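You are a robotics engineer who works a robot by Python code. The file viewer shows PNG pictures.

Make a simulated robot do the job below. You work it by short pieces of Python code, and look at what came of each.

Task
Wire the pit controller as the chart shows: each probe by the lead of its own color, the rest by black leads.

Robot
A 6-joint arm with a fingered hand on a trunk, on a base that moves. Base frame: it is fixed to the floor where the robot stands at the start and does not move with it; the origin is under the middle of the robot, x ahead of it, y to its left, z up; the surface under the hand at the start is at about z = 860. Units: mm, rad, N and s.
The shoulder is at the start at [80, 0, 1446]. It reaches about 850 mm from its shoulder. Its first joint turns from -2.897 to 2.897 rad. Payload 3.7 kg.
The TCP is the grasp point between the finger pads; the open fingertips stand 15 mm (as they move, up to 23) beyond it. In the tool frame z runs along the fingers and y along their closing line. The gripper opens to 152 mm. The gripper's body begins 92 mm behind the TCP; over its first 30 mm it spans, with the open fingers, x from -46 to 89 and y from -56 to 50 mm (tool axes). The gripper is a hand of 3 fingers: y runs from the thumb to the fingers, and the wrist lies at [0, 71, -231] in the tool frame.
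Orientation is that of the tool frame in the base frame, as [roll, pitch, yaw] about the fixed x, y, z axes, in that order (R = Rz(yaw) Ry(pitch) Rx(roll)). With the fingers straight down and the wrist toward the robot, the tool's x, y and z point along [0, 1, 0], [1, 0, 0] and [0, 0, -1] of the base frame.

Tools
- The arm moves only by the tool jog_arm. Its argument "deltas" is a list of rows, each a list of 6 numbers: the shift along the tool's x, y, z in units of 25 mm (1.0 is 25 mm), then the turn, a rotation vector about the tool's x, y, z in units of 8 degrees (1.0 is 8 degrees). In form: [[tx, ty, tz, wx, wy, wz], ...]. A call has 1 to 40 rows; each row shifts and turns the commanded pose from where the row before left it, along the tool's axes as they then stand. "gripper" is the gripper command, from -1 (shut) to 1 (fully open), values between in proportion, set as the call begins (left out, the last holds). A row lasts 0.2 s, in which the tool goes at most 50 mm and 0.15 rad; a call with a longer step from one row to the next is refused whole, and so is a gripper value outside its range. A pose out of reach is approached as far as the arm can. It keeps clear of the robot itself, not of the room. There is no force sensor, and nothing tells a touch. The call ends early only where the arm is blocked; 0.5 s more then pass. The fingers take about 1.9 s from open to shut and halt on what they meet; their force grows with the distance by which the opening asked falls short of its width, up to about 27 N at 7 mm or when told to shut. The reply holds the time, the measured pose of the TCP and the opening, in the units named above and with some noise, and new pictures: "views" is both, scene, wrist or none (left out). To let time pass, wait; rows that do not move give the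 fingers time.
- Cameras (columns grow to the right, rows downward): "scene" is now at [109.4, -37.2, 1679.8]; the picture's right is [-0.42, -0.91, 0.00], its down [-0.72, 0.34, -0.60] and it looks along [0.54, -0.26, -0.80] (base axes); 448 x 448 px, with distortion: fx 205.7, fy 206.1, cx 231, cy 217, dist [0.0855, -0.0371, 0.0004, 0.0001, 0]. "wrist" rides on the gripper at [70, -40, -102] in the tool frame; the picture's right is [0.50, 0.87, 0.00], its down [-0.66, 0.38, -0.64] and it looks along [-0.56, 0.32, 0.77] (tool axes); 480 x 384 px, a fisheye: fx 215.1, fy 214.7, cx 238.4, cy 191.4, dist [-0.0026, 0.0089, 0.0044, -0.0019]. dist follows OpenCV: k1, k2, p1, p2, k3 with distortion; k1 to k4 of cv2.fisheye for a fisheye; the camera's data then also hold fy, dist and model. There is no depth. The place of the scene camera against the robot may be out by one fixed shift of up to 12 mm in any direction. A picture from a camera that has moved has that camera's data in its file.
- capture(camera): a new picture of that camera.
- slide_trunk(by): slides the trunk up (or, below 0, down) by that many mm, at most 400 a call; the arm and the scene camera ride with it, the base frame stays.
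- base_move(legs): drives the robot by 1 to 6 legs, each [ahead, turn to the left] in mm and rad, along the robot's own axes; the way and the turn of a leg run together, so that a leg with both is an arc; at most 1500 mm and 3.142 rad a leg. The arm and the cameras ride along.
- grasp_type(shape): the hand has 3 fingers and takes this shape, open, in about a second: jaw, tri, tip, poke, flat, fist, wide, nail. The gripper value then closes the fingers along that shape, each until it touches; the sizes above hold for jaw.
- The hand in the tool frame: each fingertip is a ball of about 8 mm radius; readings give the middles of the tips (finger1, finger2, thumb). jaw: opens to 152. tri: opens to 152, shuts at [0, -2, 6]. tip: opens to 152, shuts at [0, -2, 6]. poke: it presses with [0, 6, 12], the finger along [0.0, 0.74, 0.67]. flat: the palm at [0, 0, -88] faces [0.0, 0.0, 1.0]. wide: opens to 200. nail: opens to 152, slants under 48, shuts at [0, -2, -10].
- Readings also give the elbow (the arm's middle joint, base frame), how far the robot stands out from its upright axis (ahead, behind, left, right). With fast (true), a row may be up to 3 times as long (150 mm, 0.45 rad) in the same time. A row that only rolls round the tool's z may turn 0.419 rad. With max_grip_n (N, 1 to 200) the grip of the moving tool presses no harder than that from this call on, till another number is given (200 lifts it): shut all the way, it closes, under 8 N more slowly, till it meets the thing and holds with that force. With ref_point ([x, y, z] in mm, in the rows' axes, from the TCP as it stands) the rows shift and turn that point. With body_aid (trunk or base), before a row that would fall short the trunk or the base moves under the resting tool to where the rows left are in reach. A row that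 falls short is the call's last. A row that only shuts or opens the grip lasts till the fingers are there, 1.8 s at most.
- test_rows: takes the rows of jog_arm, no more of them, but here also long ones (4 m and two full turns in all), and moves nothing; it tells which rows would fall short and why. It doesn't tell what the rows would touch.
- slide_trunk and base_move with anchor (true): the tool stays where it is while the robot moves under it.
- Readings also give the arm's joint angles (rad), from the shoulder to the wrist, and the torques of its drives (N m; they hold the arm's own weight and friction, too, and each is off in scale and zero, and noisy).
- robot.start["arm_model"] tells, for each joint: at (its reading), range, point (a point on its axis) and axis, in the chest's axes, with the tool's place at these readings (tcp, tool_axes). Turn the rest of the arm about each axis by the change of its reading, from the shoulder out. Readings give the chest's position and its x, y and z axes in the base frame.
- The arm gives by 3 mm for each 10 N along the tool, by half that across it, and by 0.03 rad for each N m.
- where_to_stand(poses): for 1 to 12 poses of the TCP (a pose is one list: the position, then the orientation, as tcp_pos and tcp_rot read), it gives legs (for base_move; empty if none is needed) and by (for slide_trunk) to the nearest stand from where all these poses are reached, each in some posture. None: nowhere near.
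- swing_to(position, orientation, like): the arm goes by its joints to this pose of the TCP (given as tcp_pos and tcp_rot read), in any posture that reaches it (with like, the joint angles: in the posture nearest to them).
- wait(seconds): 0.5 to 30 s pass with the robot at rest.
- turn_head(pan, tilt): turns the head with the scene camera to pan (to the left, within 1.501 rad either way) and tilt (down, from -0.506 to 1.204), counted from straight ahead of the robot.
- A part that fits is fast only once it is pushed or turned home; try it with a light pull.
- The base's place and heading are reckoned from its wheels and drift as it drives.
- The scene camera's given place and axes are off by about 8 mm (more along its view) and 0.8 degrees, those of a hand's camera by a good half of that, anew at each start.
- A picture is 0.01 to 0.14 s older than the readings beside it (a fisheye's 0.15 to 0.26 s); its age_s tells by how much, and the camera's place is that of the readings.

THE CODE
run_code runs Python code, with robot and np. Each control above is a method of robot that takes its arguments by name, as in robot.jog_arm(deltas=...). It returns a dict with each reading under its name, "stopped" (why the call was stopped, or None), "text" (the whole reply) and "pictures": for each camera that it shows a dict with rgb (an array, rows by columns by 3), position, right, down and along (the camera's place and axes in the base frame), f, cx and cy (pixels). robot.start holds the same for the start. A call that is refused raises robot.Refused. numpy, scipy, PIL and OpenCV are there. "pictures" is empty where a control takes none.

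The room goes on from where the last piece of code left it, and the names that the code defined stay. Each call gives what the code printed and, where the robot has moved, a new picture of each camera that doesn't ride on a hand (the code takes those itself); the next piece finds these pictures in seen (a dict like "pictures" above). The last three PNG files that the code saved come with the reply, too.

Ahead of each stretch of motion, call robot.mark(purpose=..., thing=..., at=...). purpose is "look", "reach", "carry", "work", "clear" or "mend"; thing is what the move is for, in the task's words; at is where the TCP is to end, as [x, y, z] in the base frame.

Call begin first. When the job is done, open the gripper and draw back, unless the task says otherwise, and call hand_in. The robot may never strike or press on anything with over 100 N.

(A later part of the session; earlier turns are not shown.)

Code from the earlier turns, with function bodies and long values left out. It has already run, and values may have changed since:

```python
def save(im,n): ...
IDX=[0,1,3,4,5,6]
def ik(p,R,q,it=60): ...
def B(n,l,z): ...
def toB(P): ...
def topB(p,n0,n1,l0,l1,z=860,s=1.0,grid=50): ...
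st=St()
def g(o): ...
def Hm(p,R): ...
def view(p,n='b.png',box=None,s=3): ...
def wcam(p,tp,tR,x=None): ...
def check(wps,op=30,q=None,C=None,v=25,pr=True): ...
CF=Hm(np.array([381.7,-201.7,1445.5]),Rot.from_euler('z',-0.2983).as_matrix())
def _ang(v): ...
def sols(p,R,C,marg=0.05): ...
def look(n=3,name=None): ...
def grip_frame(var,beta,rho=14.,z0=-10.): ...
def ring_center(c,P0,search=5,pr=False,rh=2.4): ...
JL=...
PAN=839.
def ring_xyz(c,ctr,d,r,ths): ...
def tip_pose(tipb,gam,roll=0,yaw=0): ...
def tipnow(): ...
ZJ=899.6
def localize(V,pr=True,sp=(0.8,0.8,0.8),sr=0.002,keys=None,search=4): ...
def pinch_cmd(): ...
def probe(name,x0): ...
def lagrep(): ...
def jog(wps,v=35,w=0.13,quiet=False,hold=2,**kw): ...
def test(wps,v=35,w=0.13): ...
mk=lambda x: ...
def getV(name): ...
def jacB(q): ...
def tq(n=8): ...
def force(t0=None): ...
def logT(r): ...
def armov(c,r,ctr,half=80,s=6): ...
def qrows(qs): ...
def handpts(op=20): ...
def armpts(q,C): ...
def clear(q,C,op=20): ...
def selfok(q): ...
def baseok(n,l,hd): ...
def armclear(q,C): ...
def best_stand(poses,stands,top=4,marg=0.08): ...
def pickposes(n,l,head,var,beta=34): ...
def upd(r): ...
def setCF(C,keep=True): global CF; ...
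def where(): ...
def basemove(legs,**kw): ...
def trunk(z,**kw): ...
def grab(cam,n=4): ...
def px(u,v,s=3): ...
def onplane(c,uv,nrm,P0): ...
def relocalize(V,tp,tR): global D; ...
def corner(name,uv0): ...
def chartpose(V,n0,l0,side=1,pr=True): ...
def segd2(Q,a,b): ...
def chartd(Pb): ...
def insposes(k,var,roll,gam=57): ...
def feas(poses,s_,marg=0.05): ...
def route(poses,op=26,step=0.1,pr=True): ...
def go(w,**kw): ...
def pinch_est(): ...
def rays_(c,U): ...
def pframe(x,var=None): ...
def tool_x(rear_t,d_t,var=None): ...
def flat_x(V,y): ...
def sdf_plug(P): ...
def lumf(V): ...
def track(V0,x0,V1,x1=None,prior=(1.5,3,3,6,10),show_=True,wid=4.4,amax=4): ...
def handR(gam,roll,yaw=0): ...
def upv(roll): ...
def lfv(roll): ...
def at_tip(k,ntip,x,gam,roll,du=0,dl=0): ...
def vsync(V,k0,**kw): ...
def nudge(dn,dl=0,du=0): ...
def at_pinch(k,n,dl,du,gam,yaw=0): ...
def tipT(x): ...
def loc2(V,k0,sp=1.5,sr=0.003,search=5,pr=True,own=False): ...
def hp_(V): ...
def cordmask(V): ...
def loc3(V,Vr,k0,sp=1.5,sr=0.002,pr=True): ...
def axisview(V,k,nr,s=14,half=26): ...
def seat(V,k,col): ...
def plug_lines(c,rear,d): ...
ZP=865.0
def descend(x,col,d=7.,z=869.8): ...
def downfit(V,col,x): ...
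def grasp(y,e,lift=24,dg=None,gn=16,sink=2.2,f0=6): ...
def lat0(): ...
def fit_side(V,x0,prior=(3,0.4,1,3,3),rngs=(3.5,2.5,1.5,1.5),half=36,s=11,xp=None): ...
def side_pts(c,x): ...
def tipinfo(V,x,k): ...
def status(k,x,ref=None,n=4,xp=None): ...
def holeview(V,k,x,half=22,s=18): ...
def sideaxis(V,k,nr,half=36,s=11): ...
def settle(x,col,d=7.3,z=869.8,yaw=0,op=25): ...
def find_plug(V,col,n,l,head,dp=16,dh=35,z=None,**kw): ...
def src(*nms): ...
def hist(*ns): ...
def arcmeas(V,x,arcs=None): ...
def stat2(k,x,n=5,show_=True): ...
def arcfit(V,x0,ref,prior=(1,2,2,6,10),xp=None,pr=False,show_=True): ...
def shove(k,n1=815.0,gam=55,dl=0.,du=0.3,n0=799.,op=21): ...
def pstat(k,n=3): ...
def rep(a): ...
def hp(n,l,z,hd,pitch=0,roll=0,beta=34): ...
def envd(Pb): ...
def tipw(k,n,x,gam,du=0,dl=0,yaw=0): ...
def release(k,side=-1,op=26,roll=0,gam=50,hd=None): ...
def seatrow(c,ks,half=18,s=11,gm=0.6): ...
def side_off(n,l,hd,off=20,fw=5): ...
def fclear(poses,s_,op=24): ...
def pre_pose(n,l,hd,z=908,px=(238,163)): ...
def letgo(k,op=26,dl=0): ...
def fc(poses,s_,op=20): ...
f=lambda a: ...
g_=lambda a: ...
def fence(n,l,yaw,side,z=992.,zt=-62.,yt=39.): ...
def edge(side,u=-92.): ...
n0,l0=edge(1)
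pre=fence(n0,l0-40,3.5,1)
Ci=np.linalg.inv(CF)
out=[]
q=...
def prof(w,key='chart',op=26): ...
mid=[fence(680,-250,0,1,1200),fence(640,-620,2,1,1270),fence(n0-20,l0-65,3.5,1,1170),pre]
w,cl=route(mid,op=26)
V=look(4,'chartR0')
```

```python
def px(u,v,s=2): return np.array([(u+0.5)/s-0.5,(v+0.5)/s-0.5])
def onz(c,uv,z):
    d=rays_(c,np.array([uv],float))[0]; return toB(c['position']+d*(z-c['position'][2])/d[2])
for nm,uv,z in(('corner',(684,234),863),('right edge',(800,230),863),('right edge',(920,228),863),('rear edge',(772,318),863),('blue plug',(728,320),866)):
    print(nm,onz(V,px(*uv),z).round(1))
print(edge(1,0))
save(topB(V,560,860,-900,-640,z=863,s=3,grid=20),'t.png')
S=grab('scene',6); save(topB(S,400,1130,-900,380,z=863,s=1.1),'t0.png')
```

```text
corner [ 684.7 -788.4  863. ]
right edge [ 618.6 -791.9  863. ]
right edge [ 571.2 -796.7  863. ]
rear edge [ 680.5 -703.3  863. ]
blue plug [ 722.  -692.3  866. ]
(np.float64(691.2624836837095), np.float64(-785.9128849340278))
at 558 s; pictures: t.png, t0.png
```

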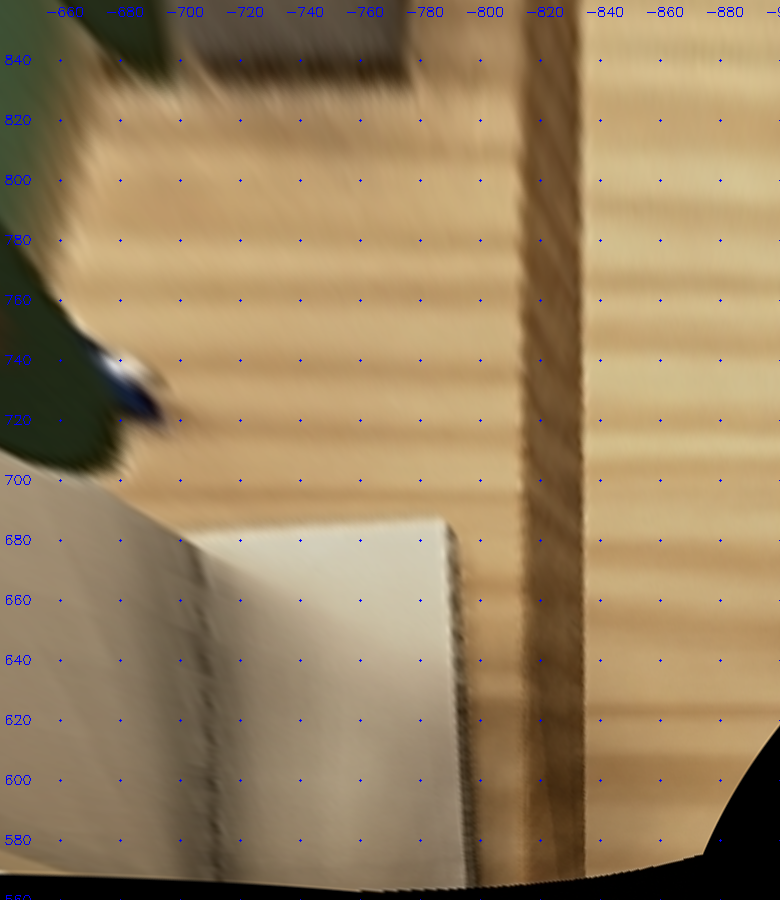

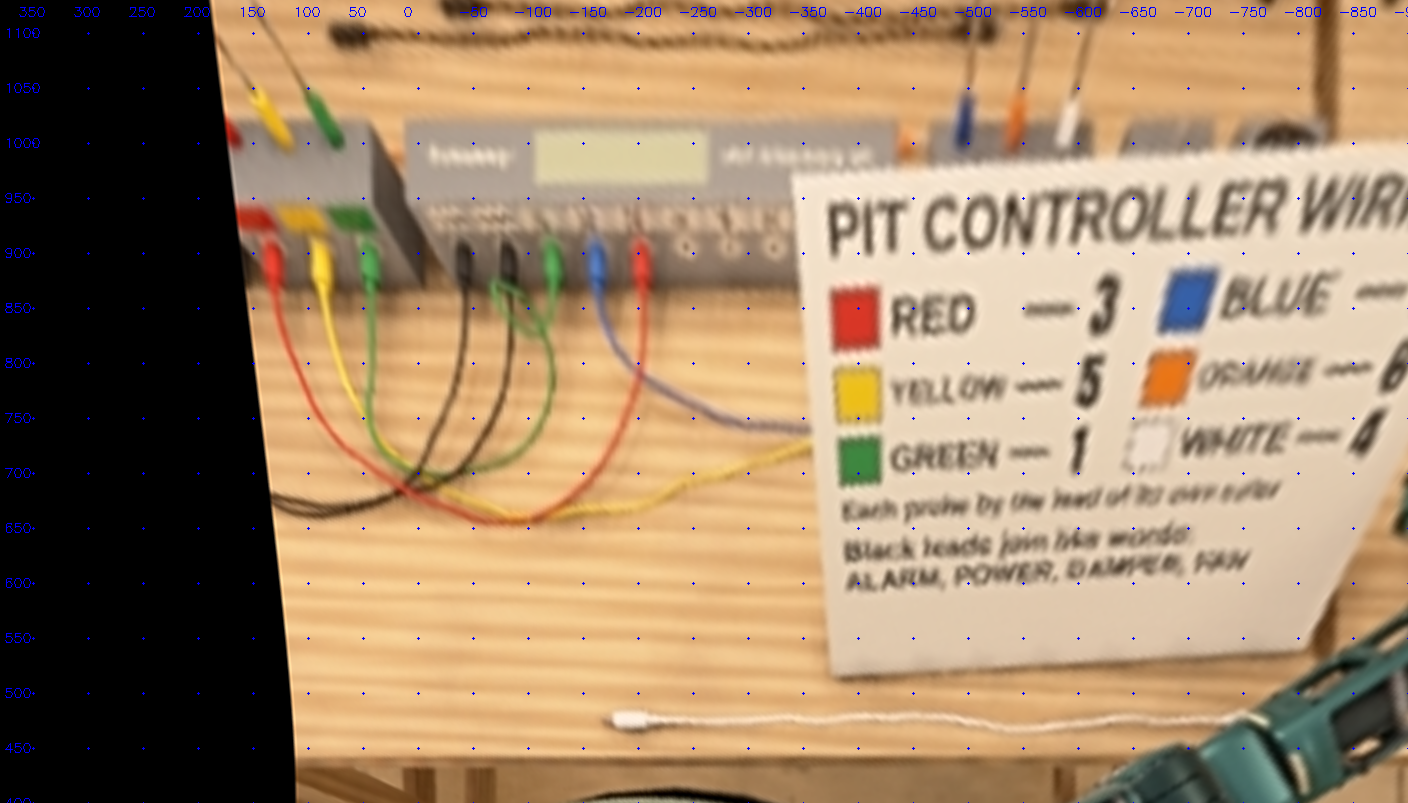

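```python
n0,l0=593.,-794.
w=[fence(n0,l0-8,3.5,1)+(16,),fence(n0,l0+8,3.5,1)+(4,),fence(n0-14,l0+170,2.5,1)+(15,)]
check(w,op=26)
robot.mark(purpose='work',thing='chart stand, slid left for the time being to free the jacks on the right',at=list(map(float,fence(555,-185,1,1)[0])))
go(w,hold=2)
V=look(3,'chartR1'); view(V,'w.png',s=2)
save(topB(V,540,760,-720,-480,z=863,s=3,grid=20),'t.png')
```

```text
ik err 0.0001 margins [1.88 1.34 0.64 2.43 1.07 0.62] maxstep 0.11 qend [ 0.71  0.19  0.    1.93 -0.   -0.94 -1.92] {'table': 63, 'wall': 443, 'boxes': 192, 'probes': 245, 'chart': -10, 'plugs': 450}
test(18 rows): every row is in reach
t 561.9 pinch [ 623.4 -663.5  961.5] fk-cmd [0.5 1.1 0.8] [0.07 0.02 0.04] open 26.2 rho [21.8 22.1 20.3] z [-9.3 -9.5 -9.9] tipz [950.4 982.9 966.8] 
   q [0.707, 0.188, 0.0, 1.929, -0.005, -0.941, -1.922] tq [-0.21, 9.93, -0.12, 5.1, 0.24, 1.19, -0.04]
at 562 s; pictures: scene, w.png, t.png
```

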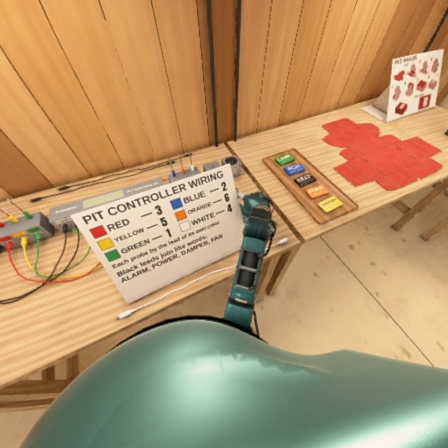

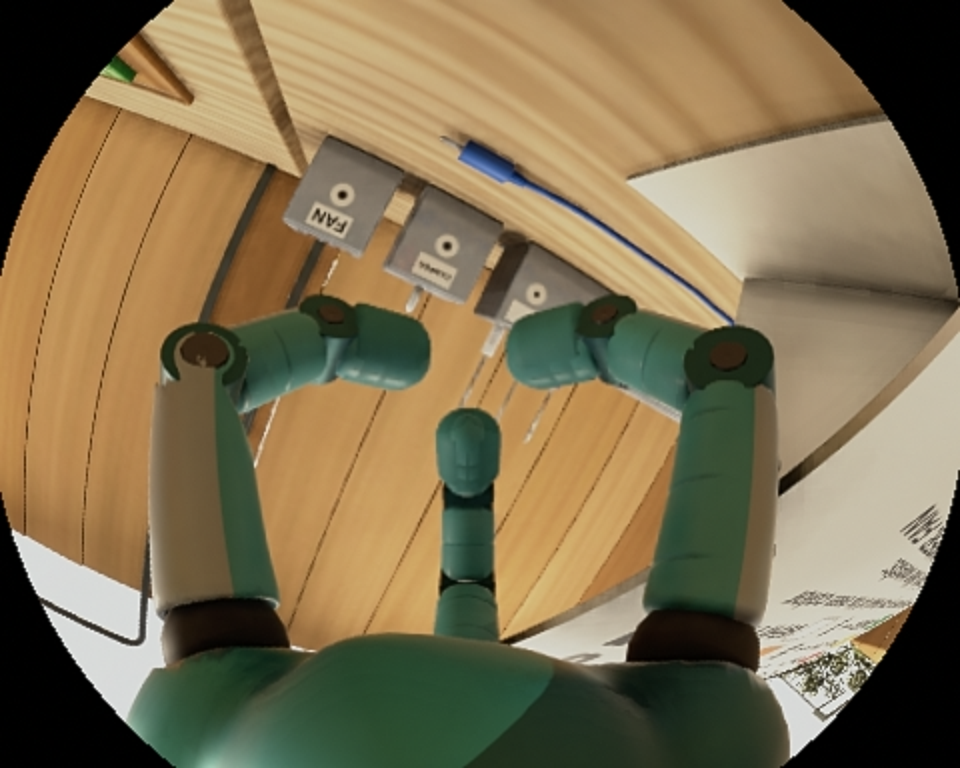

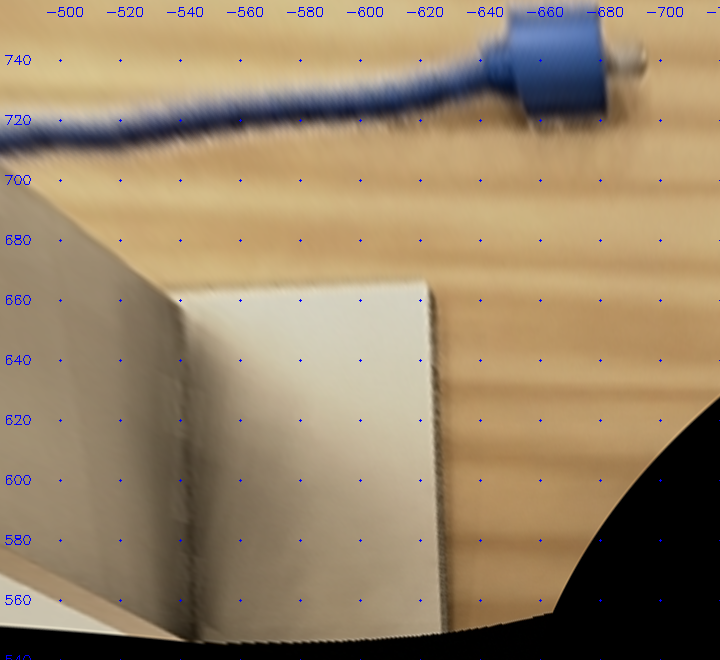

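```python
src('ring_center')
for k in('WHITE','DAMPER','FAN'):
    ring_center(V,B(PAN,JL[k],ZJ),search=14,pr=True,rh=3.2 if k!='WHITE' else 2.5)
print(JL)
w=[fence(566,l0+390,1.3,1)+(18,)]
bad,path=check(w,op=26); print(all(selfok(q) for q in path))
w2=w+[fence(560,-187,1,1)+(18,)]
bad2,path2=check(w2,op=26); print(all(selfok(q) for q in path2))
```

```text
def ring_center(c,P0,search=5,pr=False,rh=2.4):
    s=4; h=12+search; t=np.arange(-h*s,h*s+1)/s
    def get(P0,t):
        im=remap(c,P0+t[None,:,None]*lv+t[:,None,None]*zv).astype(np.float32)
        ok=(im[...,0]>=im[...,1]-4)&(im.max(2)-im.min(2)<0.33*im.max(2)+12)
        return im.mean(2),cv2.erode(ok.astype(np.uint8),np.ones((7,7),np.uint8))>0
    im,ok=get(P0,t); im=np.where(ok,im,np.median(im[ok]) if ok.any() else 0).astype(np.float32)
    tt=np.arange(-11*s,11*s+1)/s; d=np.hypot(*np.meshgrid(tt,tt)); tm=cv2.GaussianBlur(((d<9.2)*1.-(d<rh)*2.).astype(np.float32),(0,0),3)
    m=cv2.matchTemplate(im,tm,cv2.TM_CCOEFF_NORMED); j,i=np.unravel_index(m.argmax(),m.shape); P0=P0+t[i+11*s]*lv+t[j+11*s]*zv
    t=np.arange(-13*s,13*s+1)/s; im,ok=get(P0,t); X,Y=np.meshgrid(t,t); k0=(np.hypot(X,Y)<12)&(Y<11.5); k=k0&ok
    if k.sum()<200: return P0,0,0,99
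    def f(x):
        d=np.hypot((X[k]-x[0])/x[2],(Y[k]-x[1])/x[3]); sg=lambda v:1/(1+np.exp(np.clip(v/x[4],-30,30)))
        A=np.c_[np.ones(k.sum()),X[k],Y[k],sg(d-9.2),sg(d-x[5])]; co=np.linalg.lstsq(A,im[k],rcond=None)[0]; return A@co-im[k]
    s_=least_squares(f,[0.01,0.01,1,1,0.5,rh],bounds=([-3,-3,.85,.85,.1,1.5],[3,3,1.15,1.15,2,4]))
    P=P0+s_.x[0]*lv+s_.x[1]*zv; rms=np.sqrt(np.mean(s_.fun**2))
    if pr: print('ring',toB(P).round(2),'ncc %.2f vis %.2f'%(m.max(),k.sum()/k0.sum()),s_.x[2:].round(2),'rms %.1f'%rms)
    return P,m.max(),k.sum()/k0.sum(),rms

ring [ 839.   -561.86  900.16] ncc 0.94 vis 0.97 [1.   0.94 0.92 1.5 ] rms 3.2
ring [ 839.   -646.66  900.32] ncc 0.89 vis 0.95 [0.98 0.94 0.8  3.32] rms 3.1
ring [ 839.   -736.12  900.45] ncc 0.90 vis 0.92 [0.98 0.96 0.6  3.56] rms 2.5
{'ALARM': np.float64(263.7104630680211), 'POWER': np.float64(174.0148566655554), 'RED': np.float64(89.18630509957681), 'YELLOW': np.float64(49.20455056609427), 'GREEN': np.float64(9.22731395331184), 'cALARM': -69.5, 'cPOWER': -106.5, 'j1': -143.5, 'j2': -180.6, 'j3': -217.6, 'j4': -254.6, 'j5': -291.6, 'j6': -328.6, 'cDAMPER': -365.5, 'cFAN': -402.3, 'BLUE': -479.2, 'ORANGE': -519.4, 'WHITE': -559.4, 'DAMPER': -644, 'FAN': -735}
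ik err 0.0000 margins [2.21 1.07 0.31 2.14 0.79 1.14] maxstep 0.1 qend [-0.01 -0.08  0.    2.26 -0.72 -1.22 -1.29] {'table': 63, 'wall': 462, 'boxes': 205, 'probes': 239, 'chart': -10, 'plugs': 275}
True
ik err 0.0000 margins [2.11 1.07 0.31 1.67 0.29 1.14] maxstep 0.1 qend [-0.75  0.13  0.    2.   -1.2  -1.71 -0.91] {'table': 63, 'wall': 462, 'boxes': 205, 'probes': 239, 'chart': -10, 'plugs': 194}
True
at 562 s; pictures: none, as the robot has not moved
```

```python
JL.update(DAMPER=-644.4,FAN=-733.9)
go(w,hold=1)
V=look(3,'chartR2'); tp,tR=loc2(V,'BLUE',sp=4,sr=0.005,search=8); Vc=wcam(V,tp,tR); view(V,'w.png',s=2)
save(topB(Vc,540,780,-520,-260,z=863,s=3,grid=20),'t.png')
```

```text
test(13 rows): every row is in reach
t 565.1 pinch [ 609.3 -445.9  961.3] fk-cmd [ 0.4 -0.4  0.5] [0.1  0.12 0.06] open 26.2 rho [21.8 22.1 20.3] z [-9.9 -9.5 -9.9] tipz [950.3 982.7 966.5] 
   q [-0.002, -0.079, 0.0, 2.255, -0.719, -1.22, -1.299] tq [-0.73, 5.8, -0.58, 4.64, -0.39, 1.01, 0.07]
loc2 [1.59 3.81 0.13] [-0.06  0.01 -0.34] [('j6', [-0.0, 0.0]), ('cDAMPER', [-0.1, -0.1]), ('cFAN', [-0.1, -0.1]), ('ORANGE', [0.2, 0.1]), ('WHITE', [0.1, -0.0]), ('DAMPER', [-0.3, -0.1]), ('FAN', [-0.4, -0.1])]
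at 565 s; pictures: scene, w.png, t.png
```

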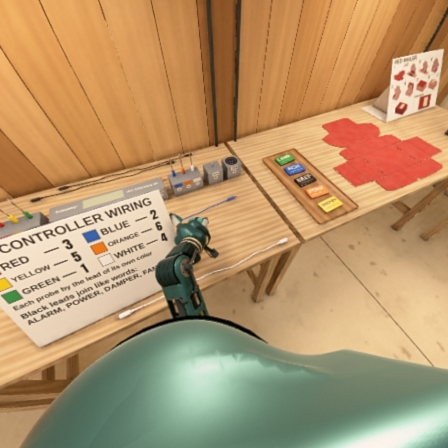

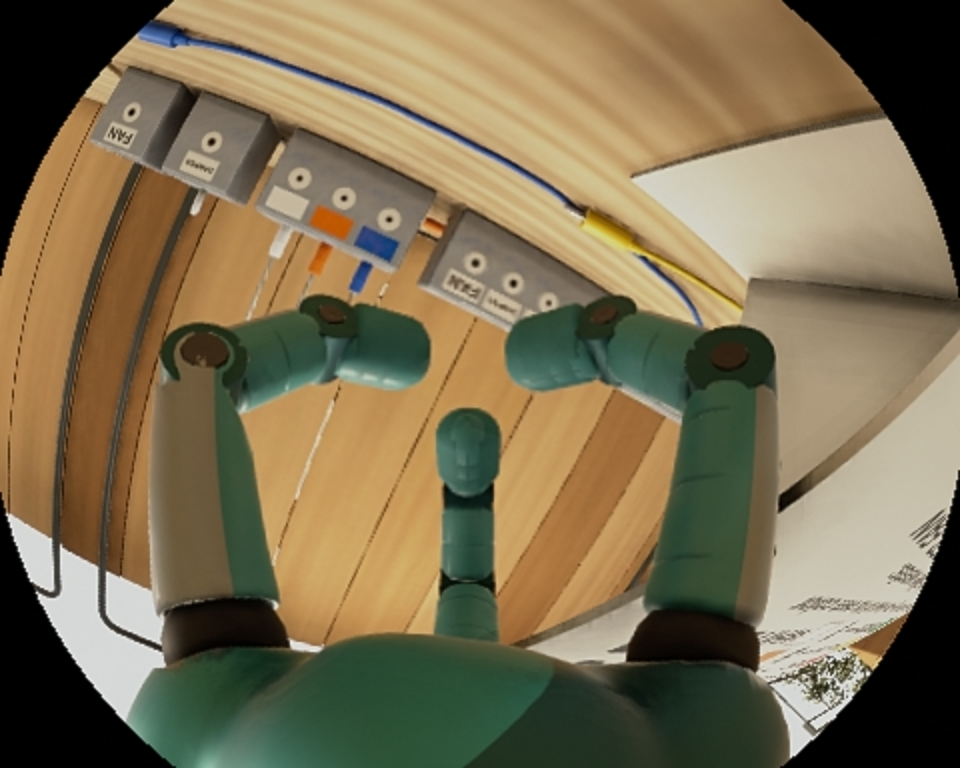

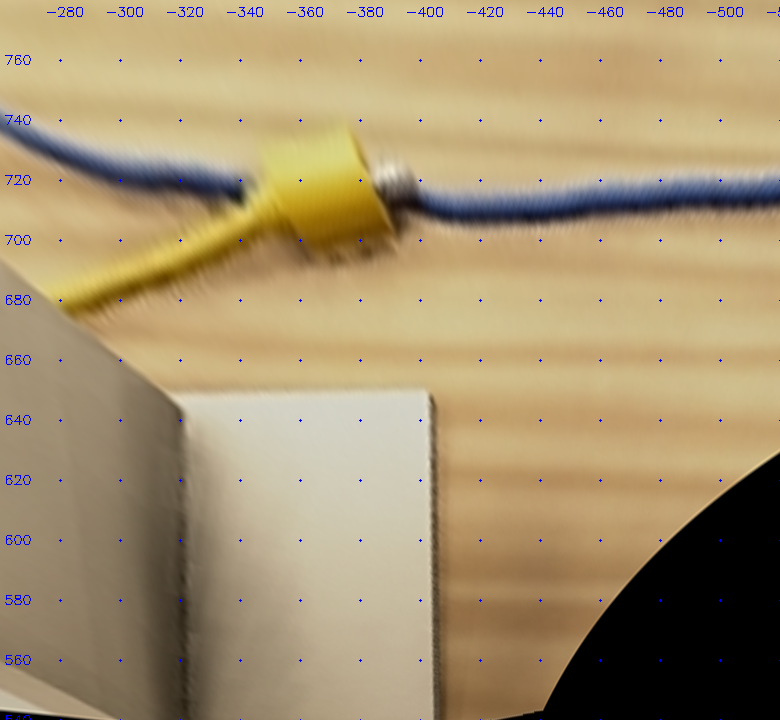

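```python
w=[fence(562,-187,0.8,1)+(18,)]
bad,path=check(w,op=26)
go(w,hold=2)
V=look(3,'chartR3'); tp,tR=loc2(V,'j5',sp=4,sr=0.005,search=8); Vc=wcam(V,tp,tR); view(V,'w.png',s=2)
save(topB(Vc,540,780,-320,-60,z=863,s=3,grid=20),'t.png')
```

```text
ik err 0.0000 margins [2.11 1.07 0.31 1.67 0.29 1.77] maxstep 0.1 qend [-0.75  0.14  0.    1.99 -1.2  -1.71 -0.9 ] {'table': 63, 'wall': 475, 'boxes': 217, 'probes': 260, 'chart': -9, 'plugs': 192}
test(13 rows): every row is in reach
t 568.3 pinch [ 604.6 -228.3  961.3] fk-cmd [0.  0.6 0.6] [ 0.16  0.01 -0.01] open 26.0 rho [21.1 22.1 20.3] z [-10.5  -9.5  -9.9] tipz [951.2 982.7 966.6] 
   q [-0.75, 0.141, 0.0, 1.993, -1.194, -1.716, -0.906] tq [-0.58, 8.96, -0.67, 4.15, -0.85, 0.63, 0.13]
loc2 [-0.52  1.76  0.44] [ 0.04 -0.02  0.12] [('j4', [0.1, 0.0]), ('j6', [-0.0, 0.0]), ('cDAMPER', [-0.0, -0.1]), ('cFAN', [-0.1, -0.0]), ('BLUE', [0.3, 0.1]), ('ORANGE', [0.0, -0.0])]
at 568 s; pictures: scene, w.png, t.png
```

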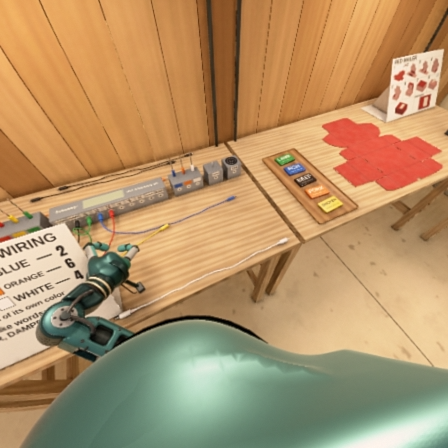

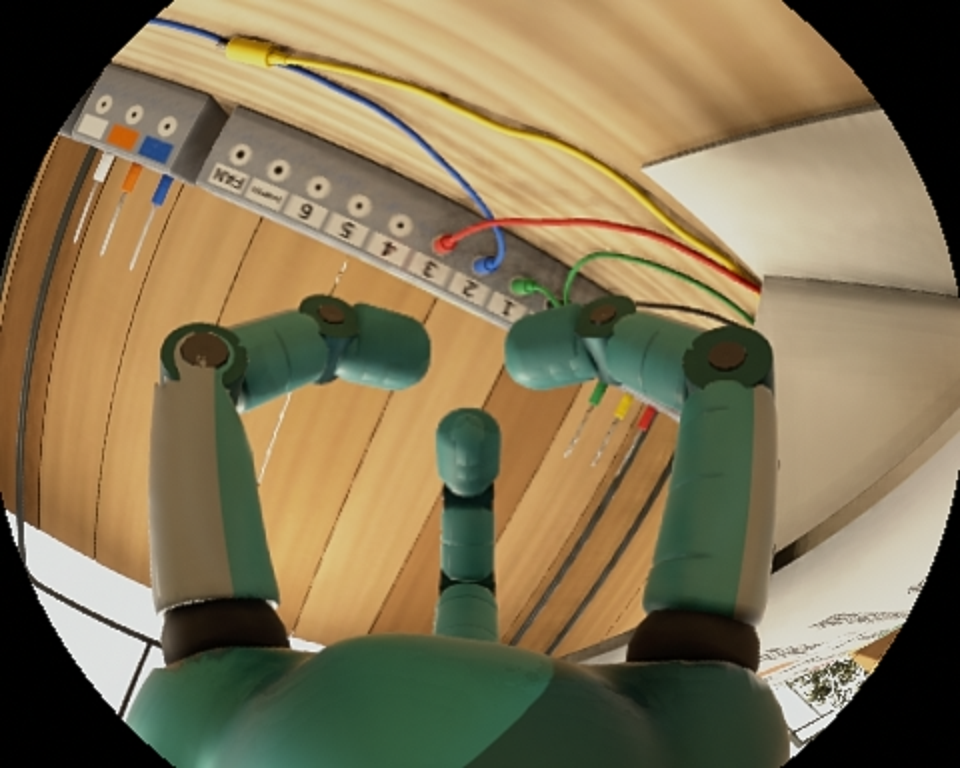

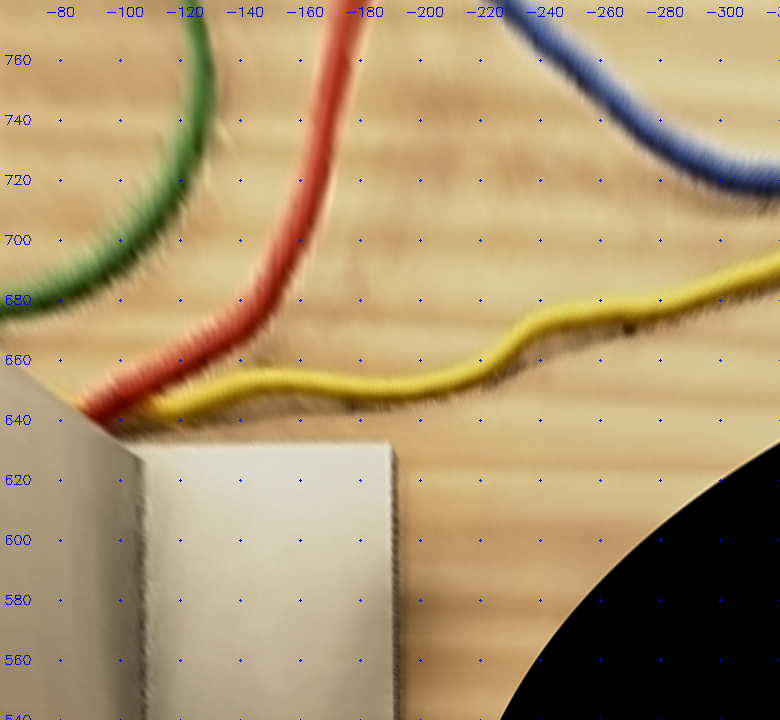

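```python
relocalize(V,tp,tR); st.cp,st.cR=tp.copy(),tR.copy()
CHP=dict(n=632-422*np.sin(np.radians(0.6)),l=-190+422,yaw=0.6); print(CHP)
S=grab('scene',8); save(topB(S,380,640,-420,-60,z=863,s=3.5,grid=20),'t0.png')
view(S,'s.png',box=(70,250,200,350),s=9)
```

```text
base [  96.9 -371.8 1300. ] hd -0.7
{'n': np.float64(627.5809071029443), 'l': 232, 'yaw': 0.6}
at 568 s; pictures: t0.png, s.png
```

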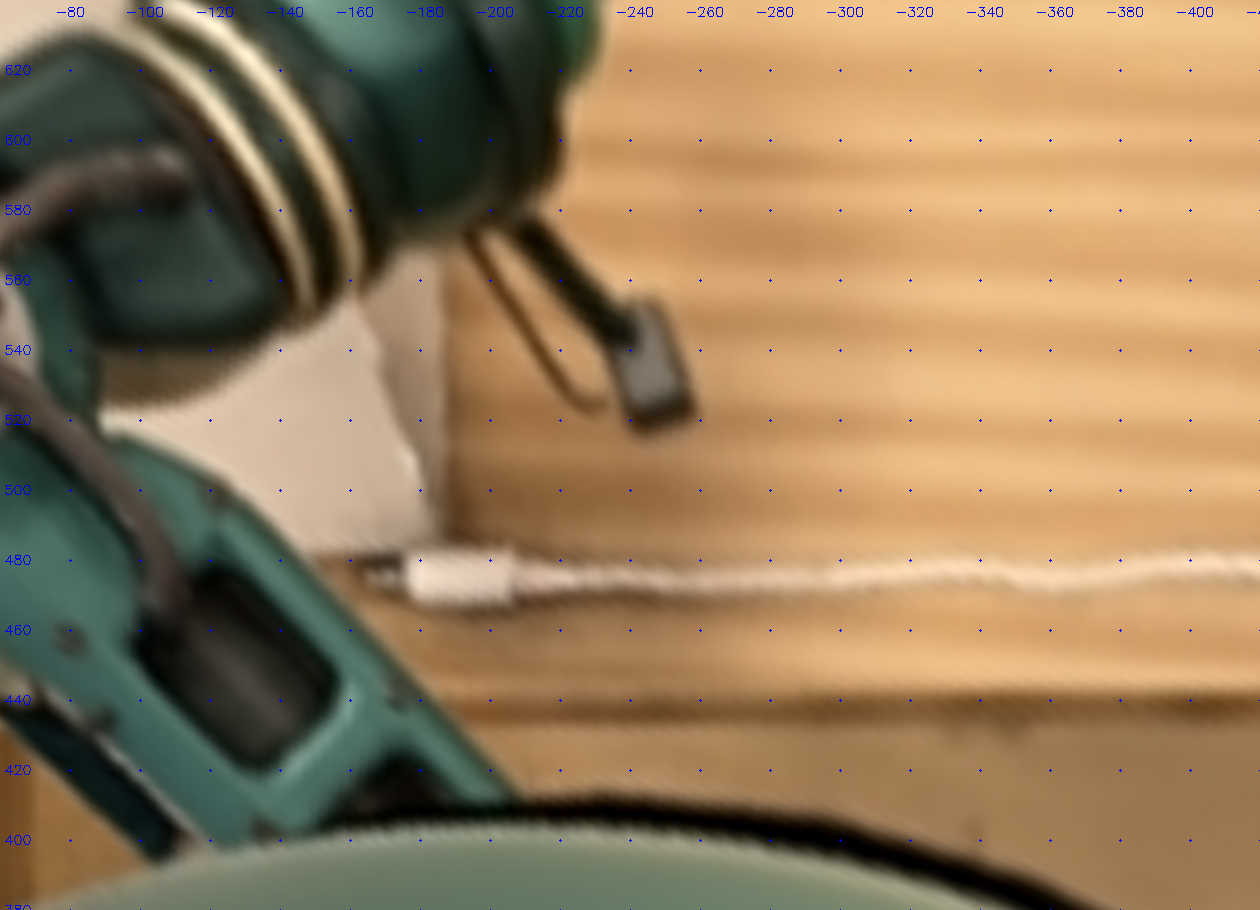

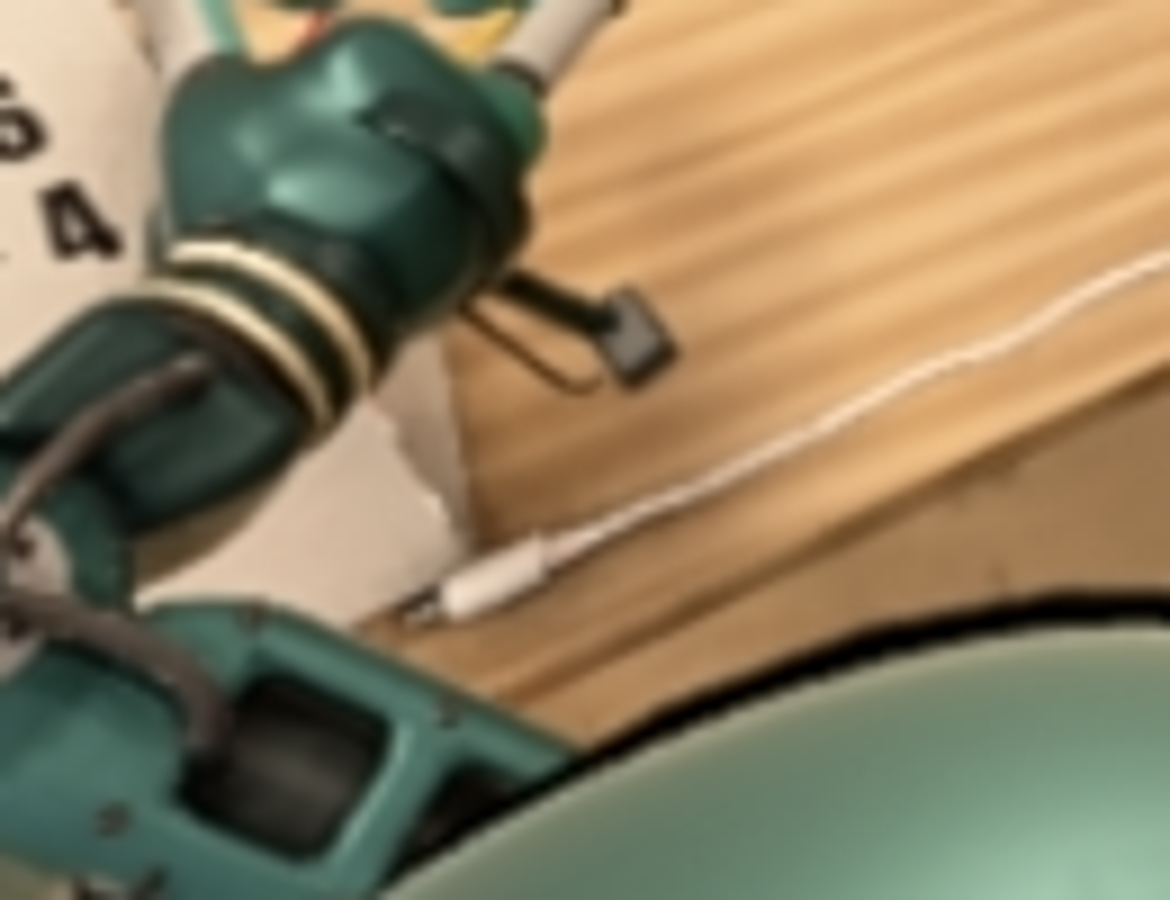

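```python
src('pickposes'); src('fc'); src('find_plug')
f=lambda a:None if a is None else (a[1],a[2])
s_=(97,-372,-0.7,1300)
for n,l,h in[(458,-240,90),(465,-260,95),(470,-280,98),(480,-300,100),(490,-300,108),(470,-320,95),(500,-330,105)]:
    print((n,l,h),f(fc(pickposes(n,l,h,'f2'),s_,26)))
print('j4',f(fc(insposes('j4','f2',29),s_)))
for r_ in(0,-15,-29): print('WHITE',r_,f(fc(insposes('WHITE','f1',r_),s_)))
print('R',f(fc(pickposes(458,-745,-90,'f1'),s_,26)))
save(topB(S,400,700,-860,-560,z=865,s=3.5,grid=20),'t0.png')
```

```text
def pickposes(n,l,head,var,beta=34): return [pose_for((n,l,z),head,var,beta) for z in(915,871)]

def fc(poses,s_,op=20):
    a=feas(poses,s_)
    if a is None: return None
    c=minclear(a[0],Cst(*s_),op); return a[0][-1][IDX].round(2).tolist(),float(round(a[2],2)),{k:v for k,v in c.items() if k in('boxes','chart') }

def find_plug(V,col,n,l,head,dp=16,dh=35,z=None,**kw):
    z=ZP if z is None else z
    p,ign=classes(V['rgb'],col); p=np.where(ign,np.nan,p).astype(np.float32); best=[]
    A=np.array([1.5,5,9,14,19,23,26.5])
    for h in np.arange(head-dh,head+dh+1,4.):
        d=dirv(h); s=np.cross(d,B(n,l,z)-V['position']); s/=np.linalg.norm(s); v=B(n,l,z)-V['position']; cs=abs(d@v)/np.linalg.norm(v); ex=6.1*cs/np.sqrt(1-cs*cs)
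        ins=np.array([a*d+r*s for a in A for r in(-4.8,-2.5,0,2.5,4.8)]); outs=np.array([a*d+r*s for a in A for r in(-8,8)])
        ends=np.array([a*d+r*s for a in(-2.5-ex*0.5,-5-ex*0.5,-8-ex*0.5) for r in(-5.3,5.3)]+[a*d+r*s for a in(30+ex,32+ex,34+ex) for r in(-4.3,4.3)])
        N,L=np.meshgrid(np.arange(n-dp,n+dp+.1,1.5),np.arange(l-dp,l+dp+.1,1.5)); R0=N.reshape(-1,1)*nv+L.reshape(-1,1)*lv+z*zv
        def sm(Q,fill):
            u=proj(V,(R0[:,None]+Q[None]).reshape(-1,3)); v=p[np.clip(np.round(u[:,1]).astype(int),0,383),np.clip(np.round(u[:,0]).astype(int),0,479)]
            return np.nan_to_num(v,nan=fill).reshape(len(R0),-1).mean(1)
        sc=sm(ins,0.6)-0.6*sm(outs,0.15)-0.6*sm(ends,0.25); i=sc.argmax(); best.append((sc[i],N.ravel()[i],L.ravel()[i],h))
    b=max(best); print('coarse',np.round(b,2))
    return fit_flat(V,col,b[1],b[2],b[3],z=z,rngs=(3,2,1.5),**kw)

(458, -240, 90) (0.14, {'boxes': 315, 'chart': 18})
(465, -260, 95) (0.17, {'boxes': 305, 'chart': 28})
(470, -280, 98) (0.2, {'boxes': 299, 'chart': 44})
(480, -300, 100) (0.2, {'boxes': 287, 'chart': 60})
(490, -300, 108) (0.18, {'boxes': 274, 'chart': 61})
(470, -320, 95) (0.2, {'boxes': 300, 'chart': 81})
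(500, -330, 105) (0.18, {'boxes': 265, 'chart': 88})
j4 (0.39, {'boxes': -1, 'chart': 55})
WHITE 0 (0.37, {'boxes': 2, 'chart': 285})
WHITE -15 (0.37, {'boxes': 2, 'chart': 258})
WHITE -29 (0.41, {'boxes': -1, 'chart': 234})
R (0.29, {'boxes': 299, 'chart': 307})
at 568 s; pictures: t0.png
```

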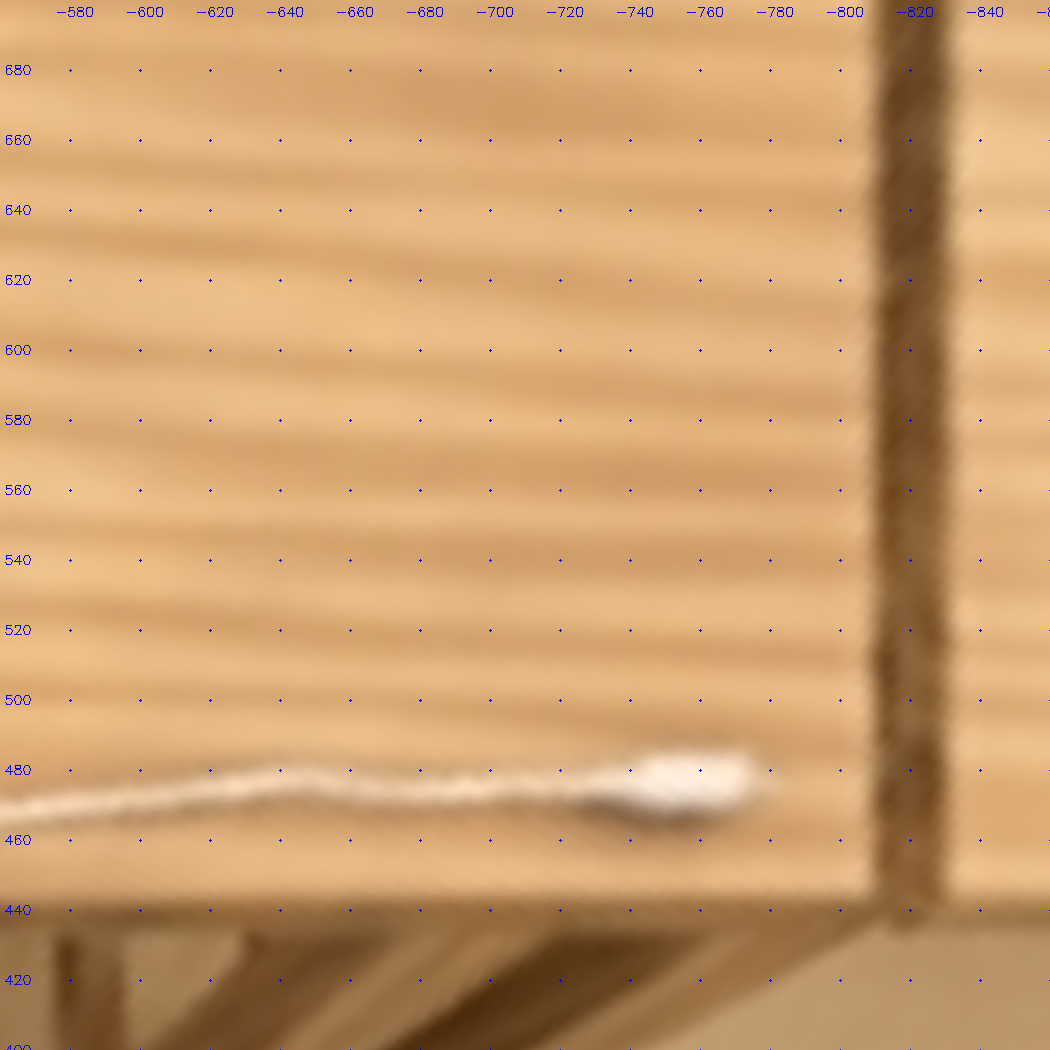

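```python
VAR='f1'; TIPL=41.5; ROLL=0
pp=pre_pose(459,-745,-90)
w,cl=route([fence(565,-250,0.8,1,1000),hp(540,-560,985,-62,5),pp],op=26)
print(prof(w))
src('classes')
```

```text
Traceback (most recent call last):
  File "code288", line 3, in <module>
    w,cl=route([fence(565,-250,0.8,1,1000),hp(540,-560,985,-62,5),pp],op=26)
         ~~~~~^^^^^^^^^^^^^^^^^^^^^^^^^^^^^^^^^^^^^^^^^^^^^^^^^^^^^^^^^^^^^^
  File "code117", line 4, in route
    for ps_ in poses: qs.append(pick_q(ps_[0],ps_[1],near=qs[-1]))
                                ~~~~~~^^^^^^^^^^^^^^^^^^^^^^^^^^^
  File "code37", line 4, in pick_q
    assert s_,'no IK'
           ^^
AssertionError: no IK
at 568 s; pictures: none, as the robot has not moved
```

```python
for p in[fence(565,-250,0.8,1,1000),hp(540,-560,985,-62,5),hp(540,-600,985,-50,0),hp(520,-650,960,-70,0),hp(560,-500,1000,-30,5),pp]:
    print([(q[IDX].round(2).tolist(),bool(selfok(q))) for q in sols(*p,CF,0.03)])
print(st.q)
```

```text
[([-0.57, 0.05, 2.14, -1.11, -1.6, -1.02], True)]
[]
[]
[([0.69, 0.32, 2.13, 0.45, -1.94, 1.66], True)]
[]
[([0.84, 0.28, 1.95, 0.32, -1.69, 1.71], True)]
[-0.75   0.141  0.     1.993 -1.194 -1.716 -0.906]
at 568 s; pictures: none, as the robot has not moved
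```

```python
for mid in([fence(570,-250,0.8,1,1005),hp(520,-680,965,-80,0),pp],[fence(570,-250,0.8,1,1005),hp(560,-560,1000,-75,15),pp],[fence(570,-250,0.8,1,1010),pp]):
    try:
        w,cl=route(mid,op=26); print(prof(w)); print([tuple(toB(p+R@grip_frame(VAR,0)[0]).round().astype(int).tolist()) for p,R,_ in w[::3]])
    except Exception as ex: print('ERR',ex)
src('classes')
```

```text
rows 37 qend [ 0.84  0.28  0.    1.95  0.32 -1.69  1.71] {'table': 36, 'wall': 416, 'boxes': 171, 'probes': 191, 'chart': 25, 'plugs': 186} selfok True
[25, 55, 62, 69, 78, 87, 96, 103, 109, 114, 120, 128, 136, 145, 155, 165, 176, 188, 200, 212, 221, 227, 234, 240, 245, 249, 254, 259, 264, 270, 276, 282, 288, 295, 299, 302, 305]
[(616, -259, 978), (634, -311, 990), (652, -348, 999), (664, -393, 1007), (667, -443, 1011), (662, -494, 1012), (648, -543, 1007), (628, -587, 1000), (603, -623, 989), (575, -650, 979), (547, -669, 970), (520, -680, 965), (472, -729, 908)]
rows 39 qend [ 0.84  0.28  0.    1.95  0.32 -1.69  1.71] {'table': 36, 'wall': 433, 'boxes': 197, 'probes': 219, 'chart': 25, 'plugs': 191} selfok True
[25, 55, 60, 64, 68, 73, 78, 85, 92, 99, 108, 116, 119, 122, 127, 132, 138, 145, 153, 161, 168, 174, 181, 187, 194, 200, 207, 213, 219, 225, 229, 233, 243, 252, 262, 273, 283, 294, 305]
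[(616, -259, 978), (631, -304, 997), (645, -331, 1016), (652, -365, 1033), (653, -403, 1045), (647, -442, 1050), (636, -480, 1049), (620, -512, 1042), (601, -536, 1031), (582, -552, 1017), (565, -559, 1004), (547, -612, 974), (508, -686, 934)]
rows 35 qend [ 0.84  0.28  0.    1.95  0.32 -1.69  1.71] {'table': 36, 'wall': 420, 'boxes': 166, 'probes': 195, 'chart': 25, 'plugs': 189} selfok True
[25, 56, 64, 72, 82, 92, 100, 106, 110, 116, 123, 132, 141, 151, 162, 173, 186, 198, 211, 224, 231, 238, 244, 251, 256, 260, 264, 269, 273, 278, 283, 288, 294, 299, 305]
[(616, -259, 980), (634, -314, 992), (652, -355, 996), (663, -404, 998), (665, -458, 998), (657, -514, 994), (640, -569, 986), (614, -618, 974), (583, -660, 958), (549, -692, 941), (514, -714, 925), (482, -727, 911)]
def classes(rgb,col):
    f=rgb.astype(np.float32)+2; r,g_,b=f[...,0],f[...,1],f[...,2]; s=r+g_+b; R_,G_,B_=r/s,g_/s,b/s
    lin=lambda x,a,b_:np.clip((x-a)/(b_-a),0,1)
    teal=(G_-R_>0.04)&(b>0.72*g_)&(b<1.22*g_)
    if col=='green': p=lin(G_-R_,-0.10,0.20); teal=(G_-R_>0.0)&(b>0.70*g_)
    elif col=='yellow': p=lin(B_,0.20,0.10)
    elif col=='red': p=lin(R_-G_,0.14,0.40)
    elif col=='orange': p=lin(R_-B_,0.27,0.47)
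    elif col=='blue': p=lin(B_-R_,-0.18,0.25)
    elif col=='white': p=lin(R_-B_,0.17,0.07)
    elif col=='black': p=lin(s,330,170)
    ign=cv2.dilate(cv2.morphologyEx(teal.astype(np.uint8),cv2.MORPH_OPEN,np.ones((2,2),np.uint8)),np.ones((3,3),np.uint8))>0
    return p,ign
at 568 s; pictures: none, as the robot has not moved
```

```python
w,cl=route([fence(570,-250,0.8,1,1010),pp],op=26)
robot.mark(purpose='reach',thing='right plug of the white lead',at=list(map(float,pp[0])))
if min(cl.values())>8 and go(w,hold=3,gripper=g(26)):
    V=look(5,'wR'); view(V,'w.png',s=2); save(topB(V,400,560,-840,-680,z=863,s=5,grid=20),'t.png'); x=find_plug(V,'white',459,-745,-90,dp=16,dh=16,z=ZP)
```

```text
rows 35 qend [ 0.84  0.28  0.    1.95  0.32 -1.69  1.71] {'table': 36, 'wall': 420, 'boxes': 166, 'probes': 195, 'chart': 25, 'plugs': 189} selfok True
test(35 rows): every row is in reach
t 576.0 pinch [ 471.8 -728.   909.3] fk-cmd [0.1 0.9 1.4] [-0.18  0.3  -0.1 ] open 26.0 rho [21.1 22.1 20.3] z [-10.5  -9.5  -9.9] tipz [925.5 907.  907.3] 
   q [0.836, 0.279, 0.0, 1.957, 0.312, -1.689, 1.714] tq [-0.53, 9.8, -0.54, 4.56, 0.03, 0.78, -0.19]
coarse [   0.89  459.5  -737.    -90.  ]
plug white rear n,l,head,z [ 460.  -736.1  -90.   865. ] sd [0.19 0.1  0.61 0.01] med 0.09 [27]
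at 576 s; pictures: scene, w.png, t.png, fit.png
```

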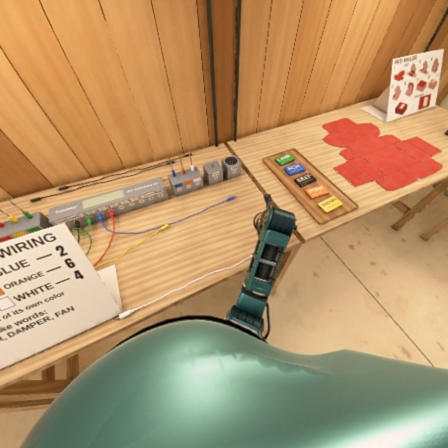

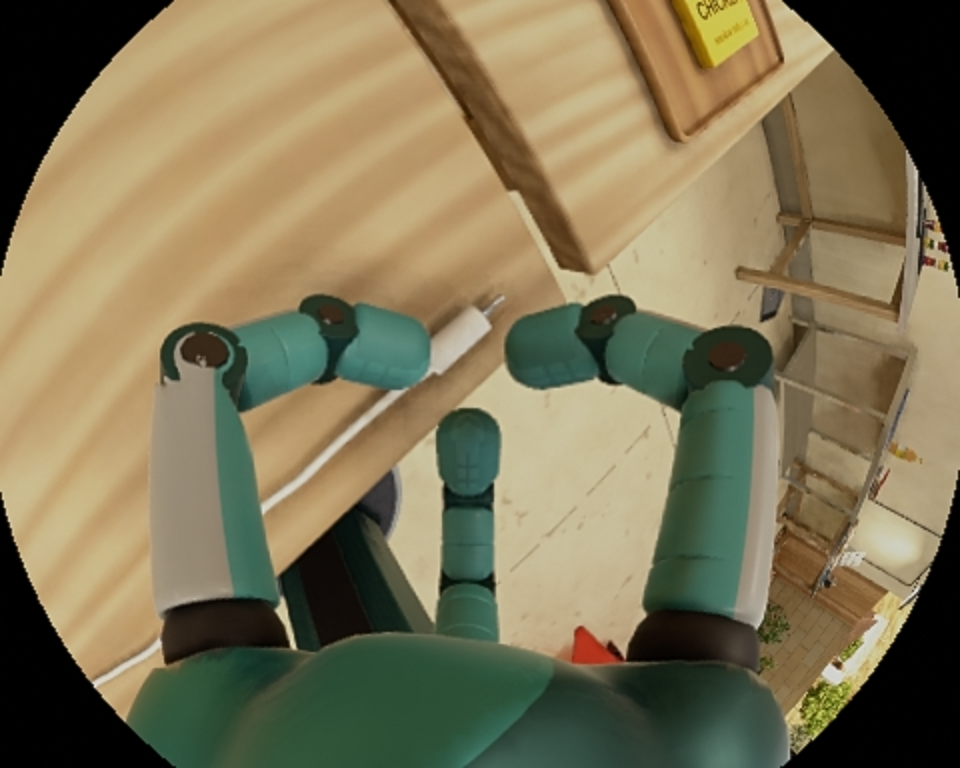

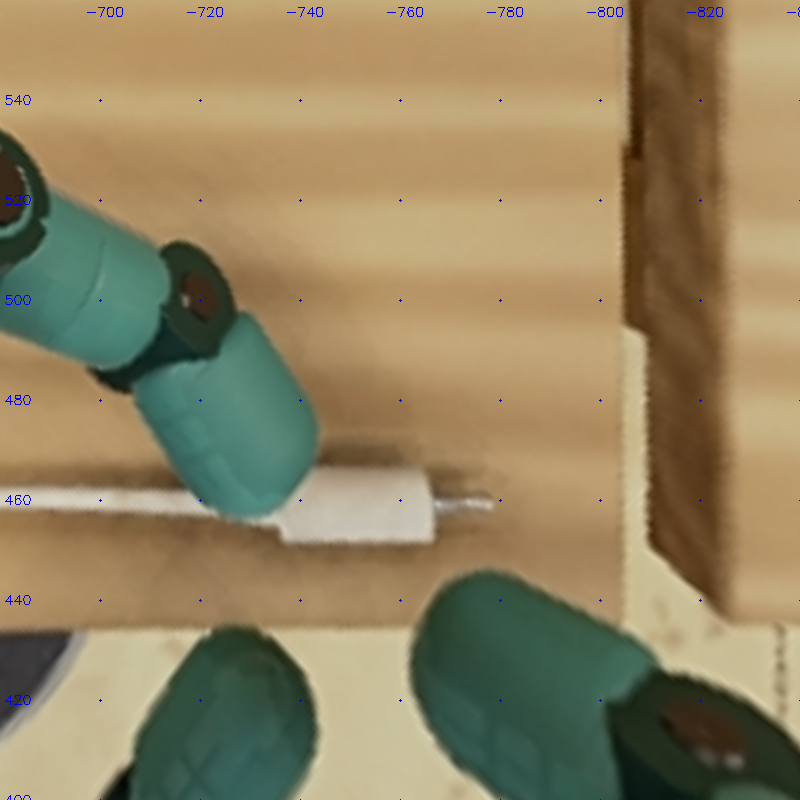

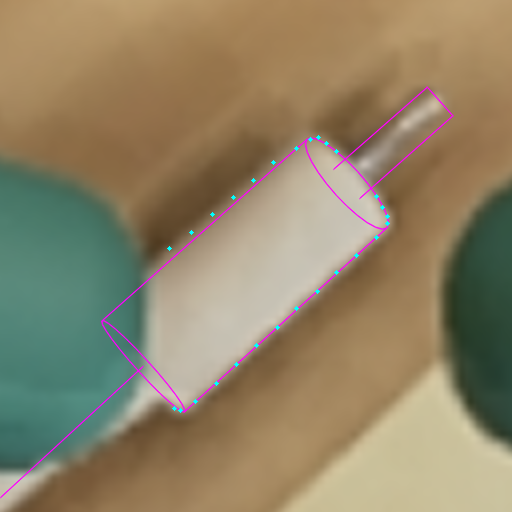

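```python
Vd,y,e=descend(x,'white',d=7.3); view(Vd,'w.png',s=2)
```

```text
ik err 0.0000 margins [1.97 1.39 0.64 2.52 0.35 1.32] maxstep 0.05 qend [ 0.89  0.24  0.    1.85  0.34 -1.57  1.62] {'table': -2, 'wall': 555, 'boxes': 295, 'probes': 362, 'chart': 306, 'plugs': 524}
t 578.1 pinch [ 460.8 -743.7  871.1] fk-cmd [ 0.8 -0.3  1.3] [ 0.12 -0.62  0.  ] open 25.4 rho [21.1 20.2 20.3] z [-10.5  -9.6  -9.9] tipz [887.1 868.8 869.4] 
   q [0.897, 0.239, 0.0, 1.854, 0.354, -1.564, 1.623] tq [-0.08, 8.45, -0.73, 3.42, 0.26, 0.42, -0.06]
plug white rear n,l,head,z [ 460.7 -736.1  -89.9  864.5] sd [0.34 0.1  0.98 0.01] med 0.20 [23]
pinch ahead of rear 7.6, left 0.1
at 578 s; pictures: scene, fit.png, w.png
```

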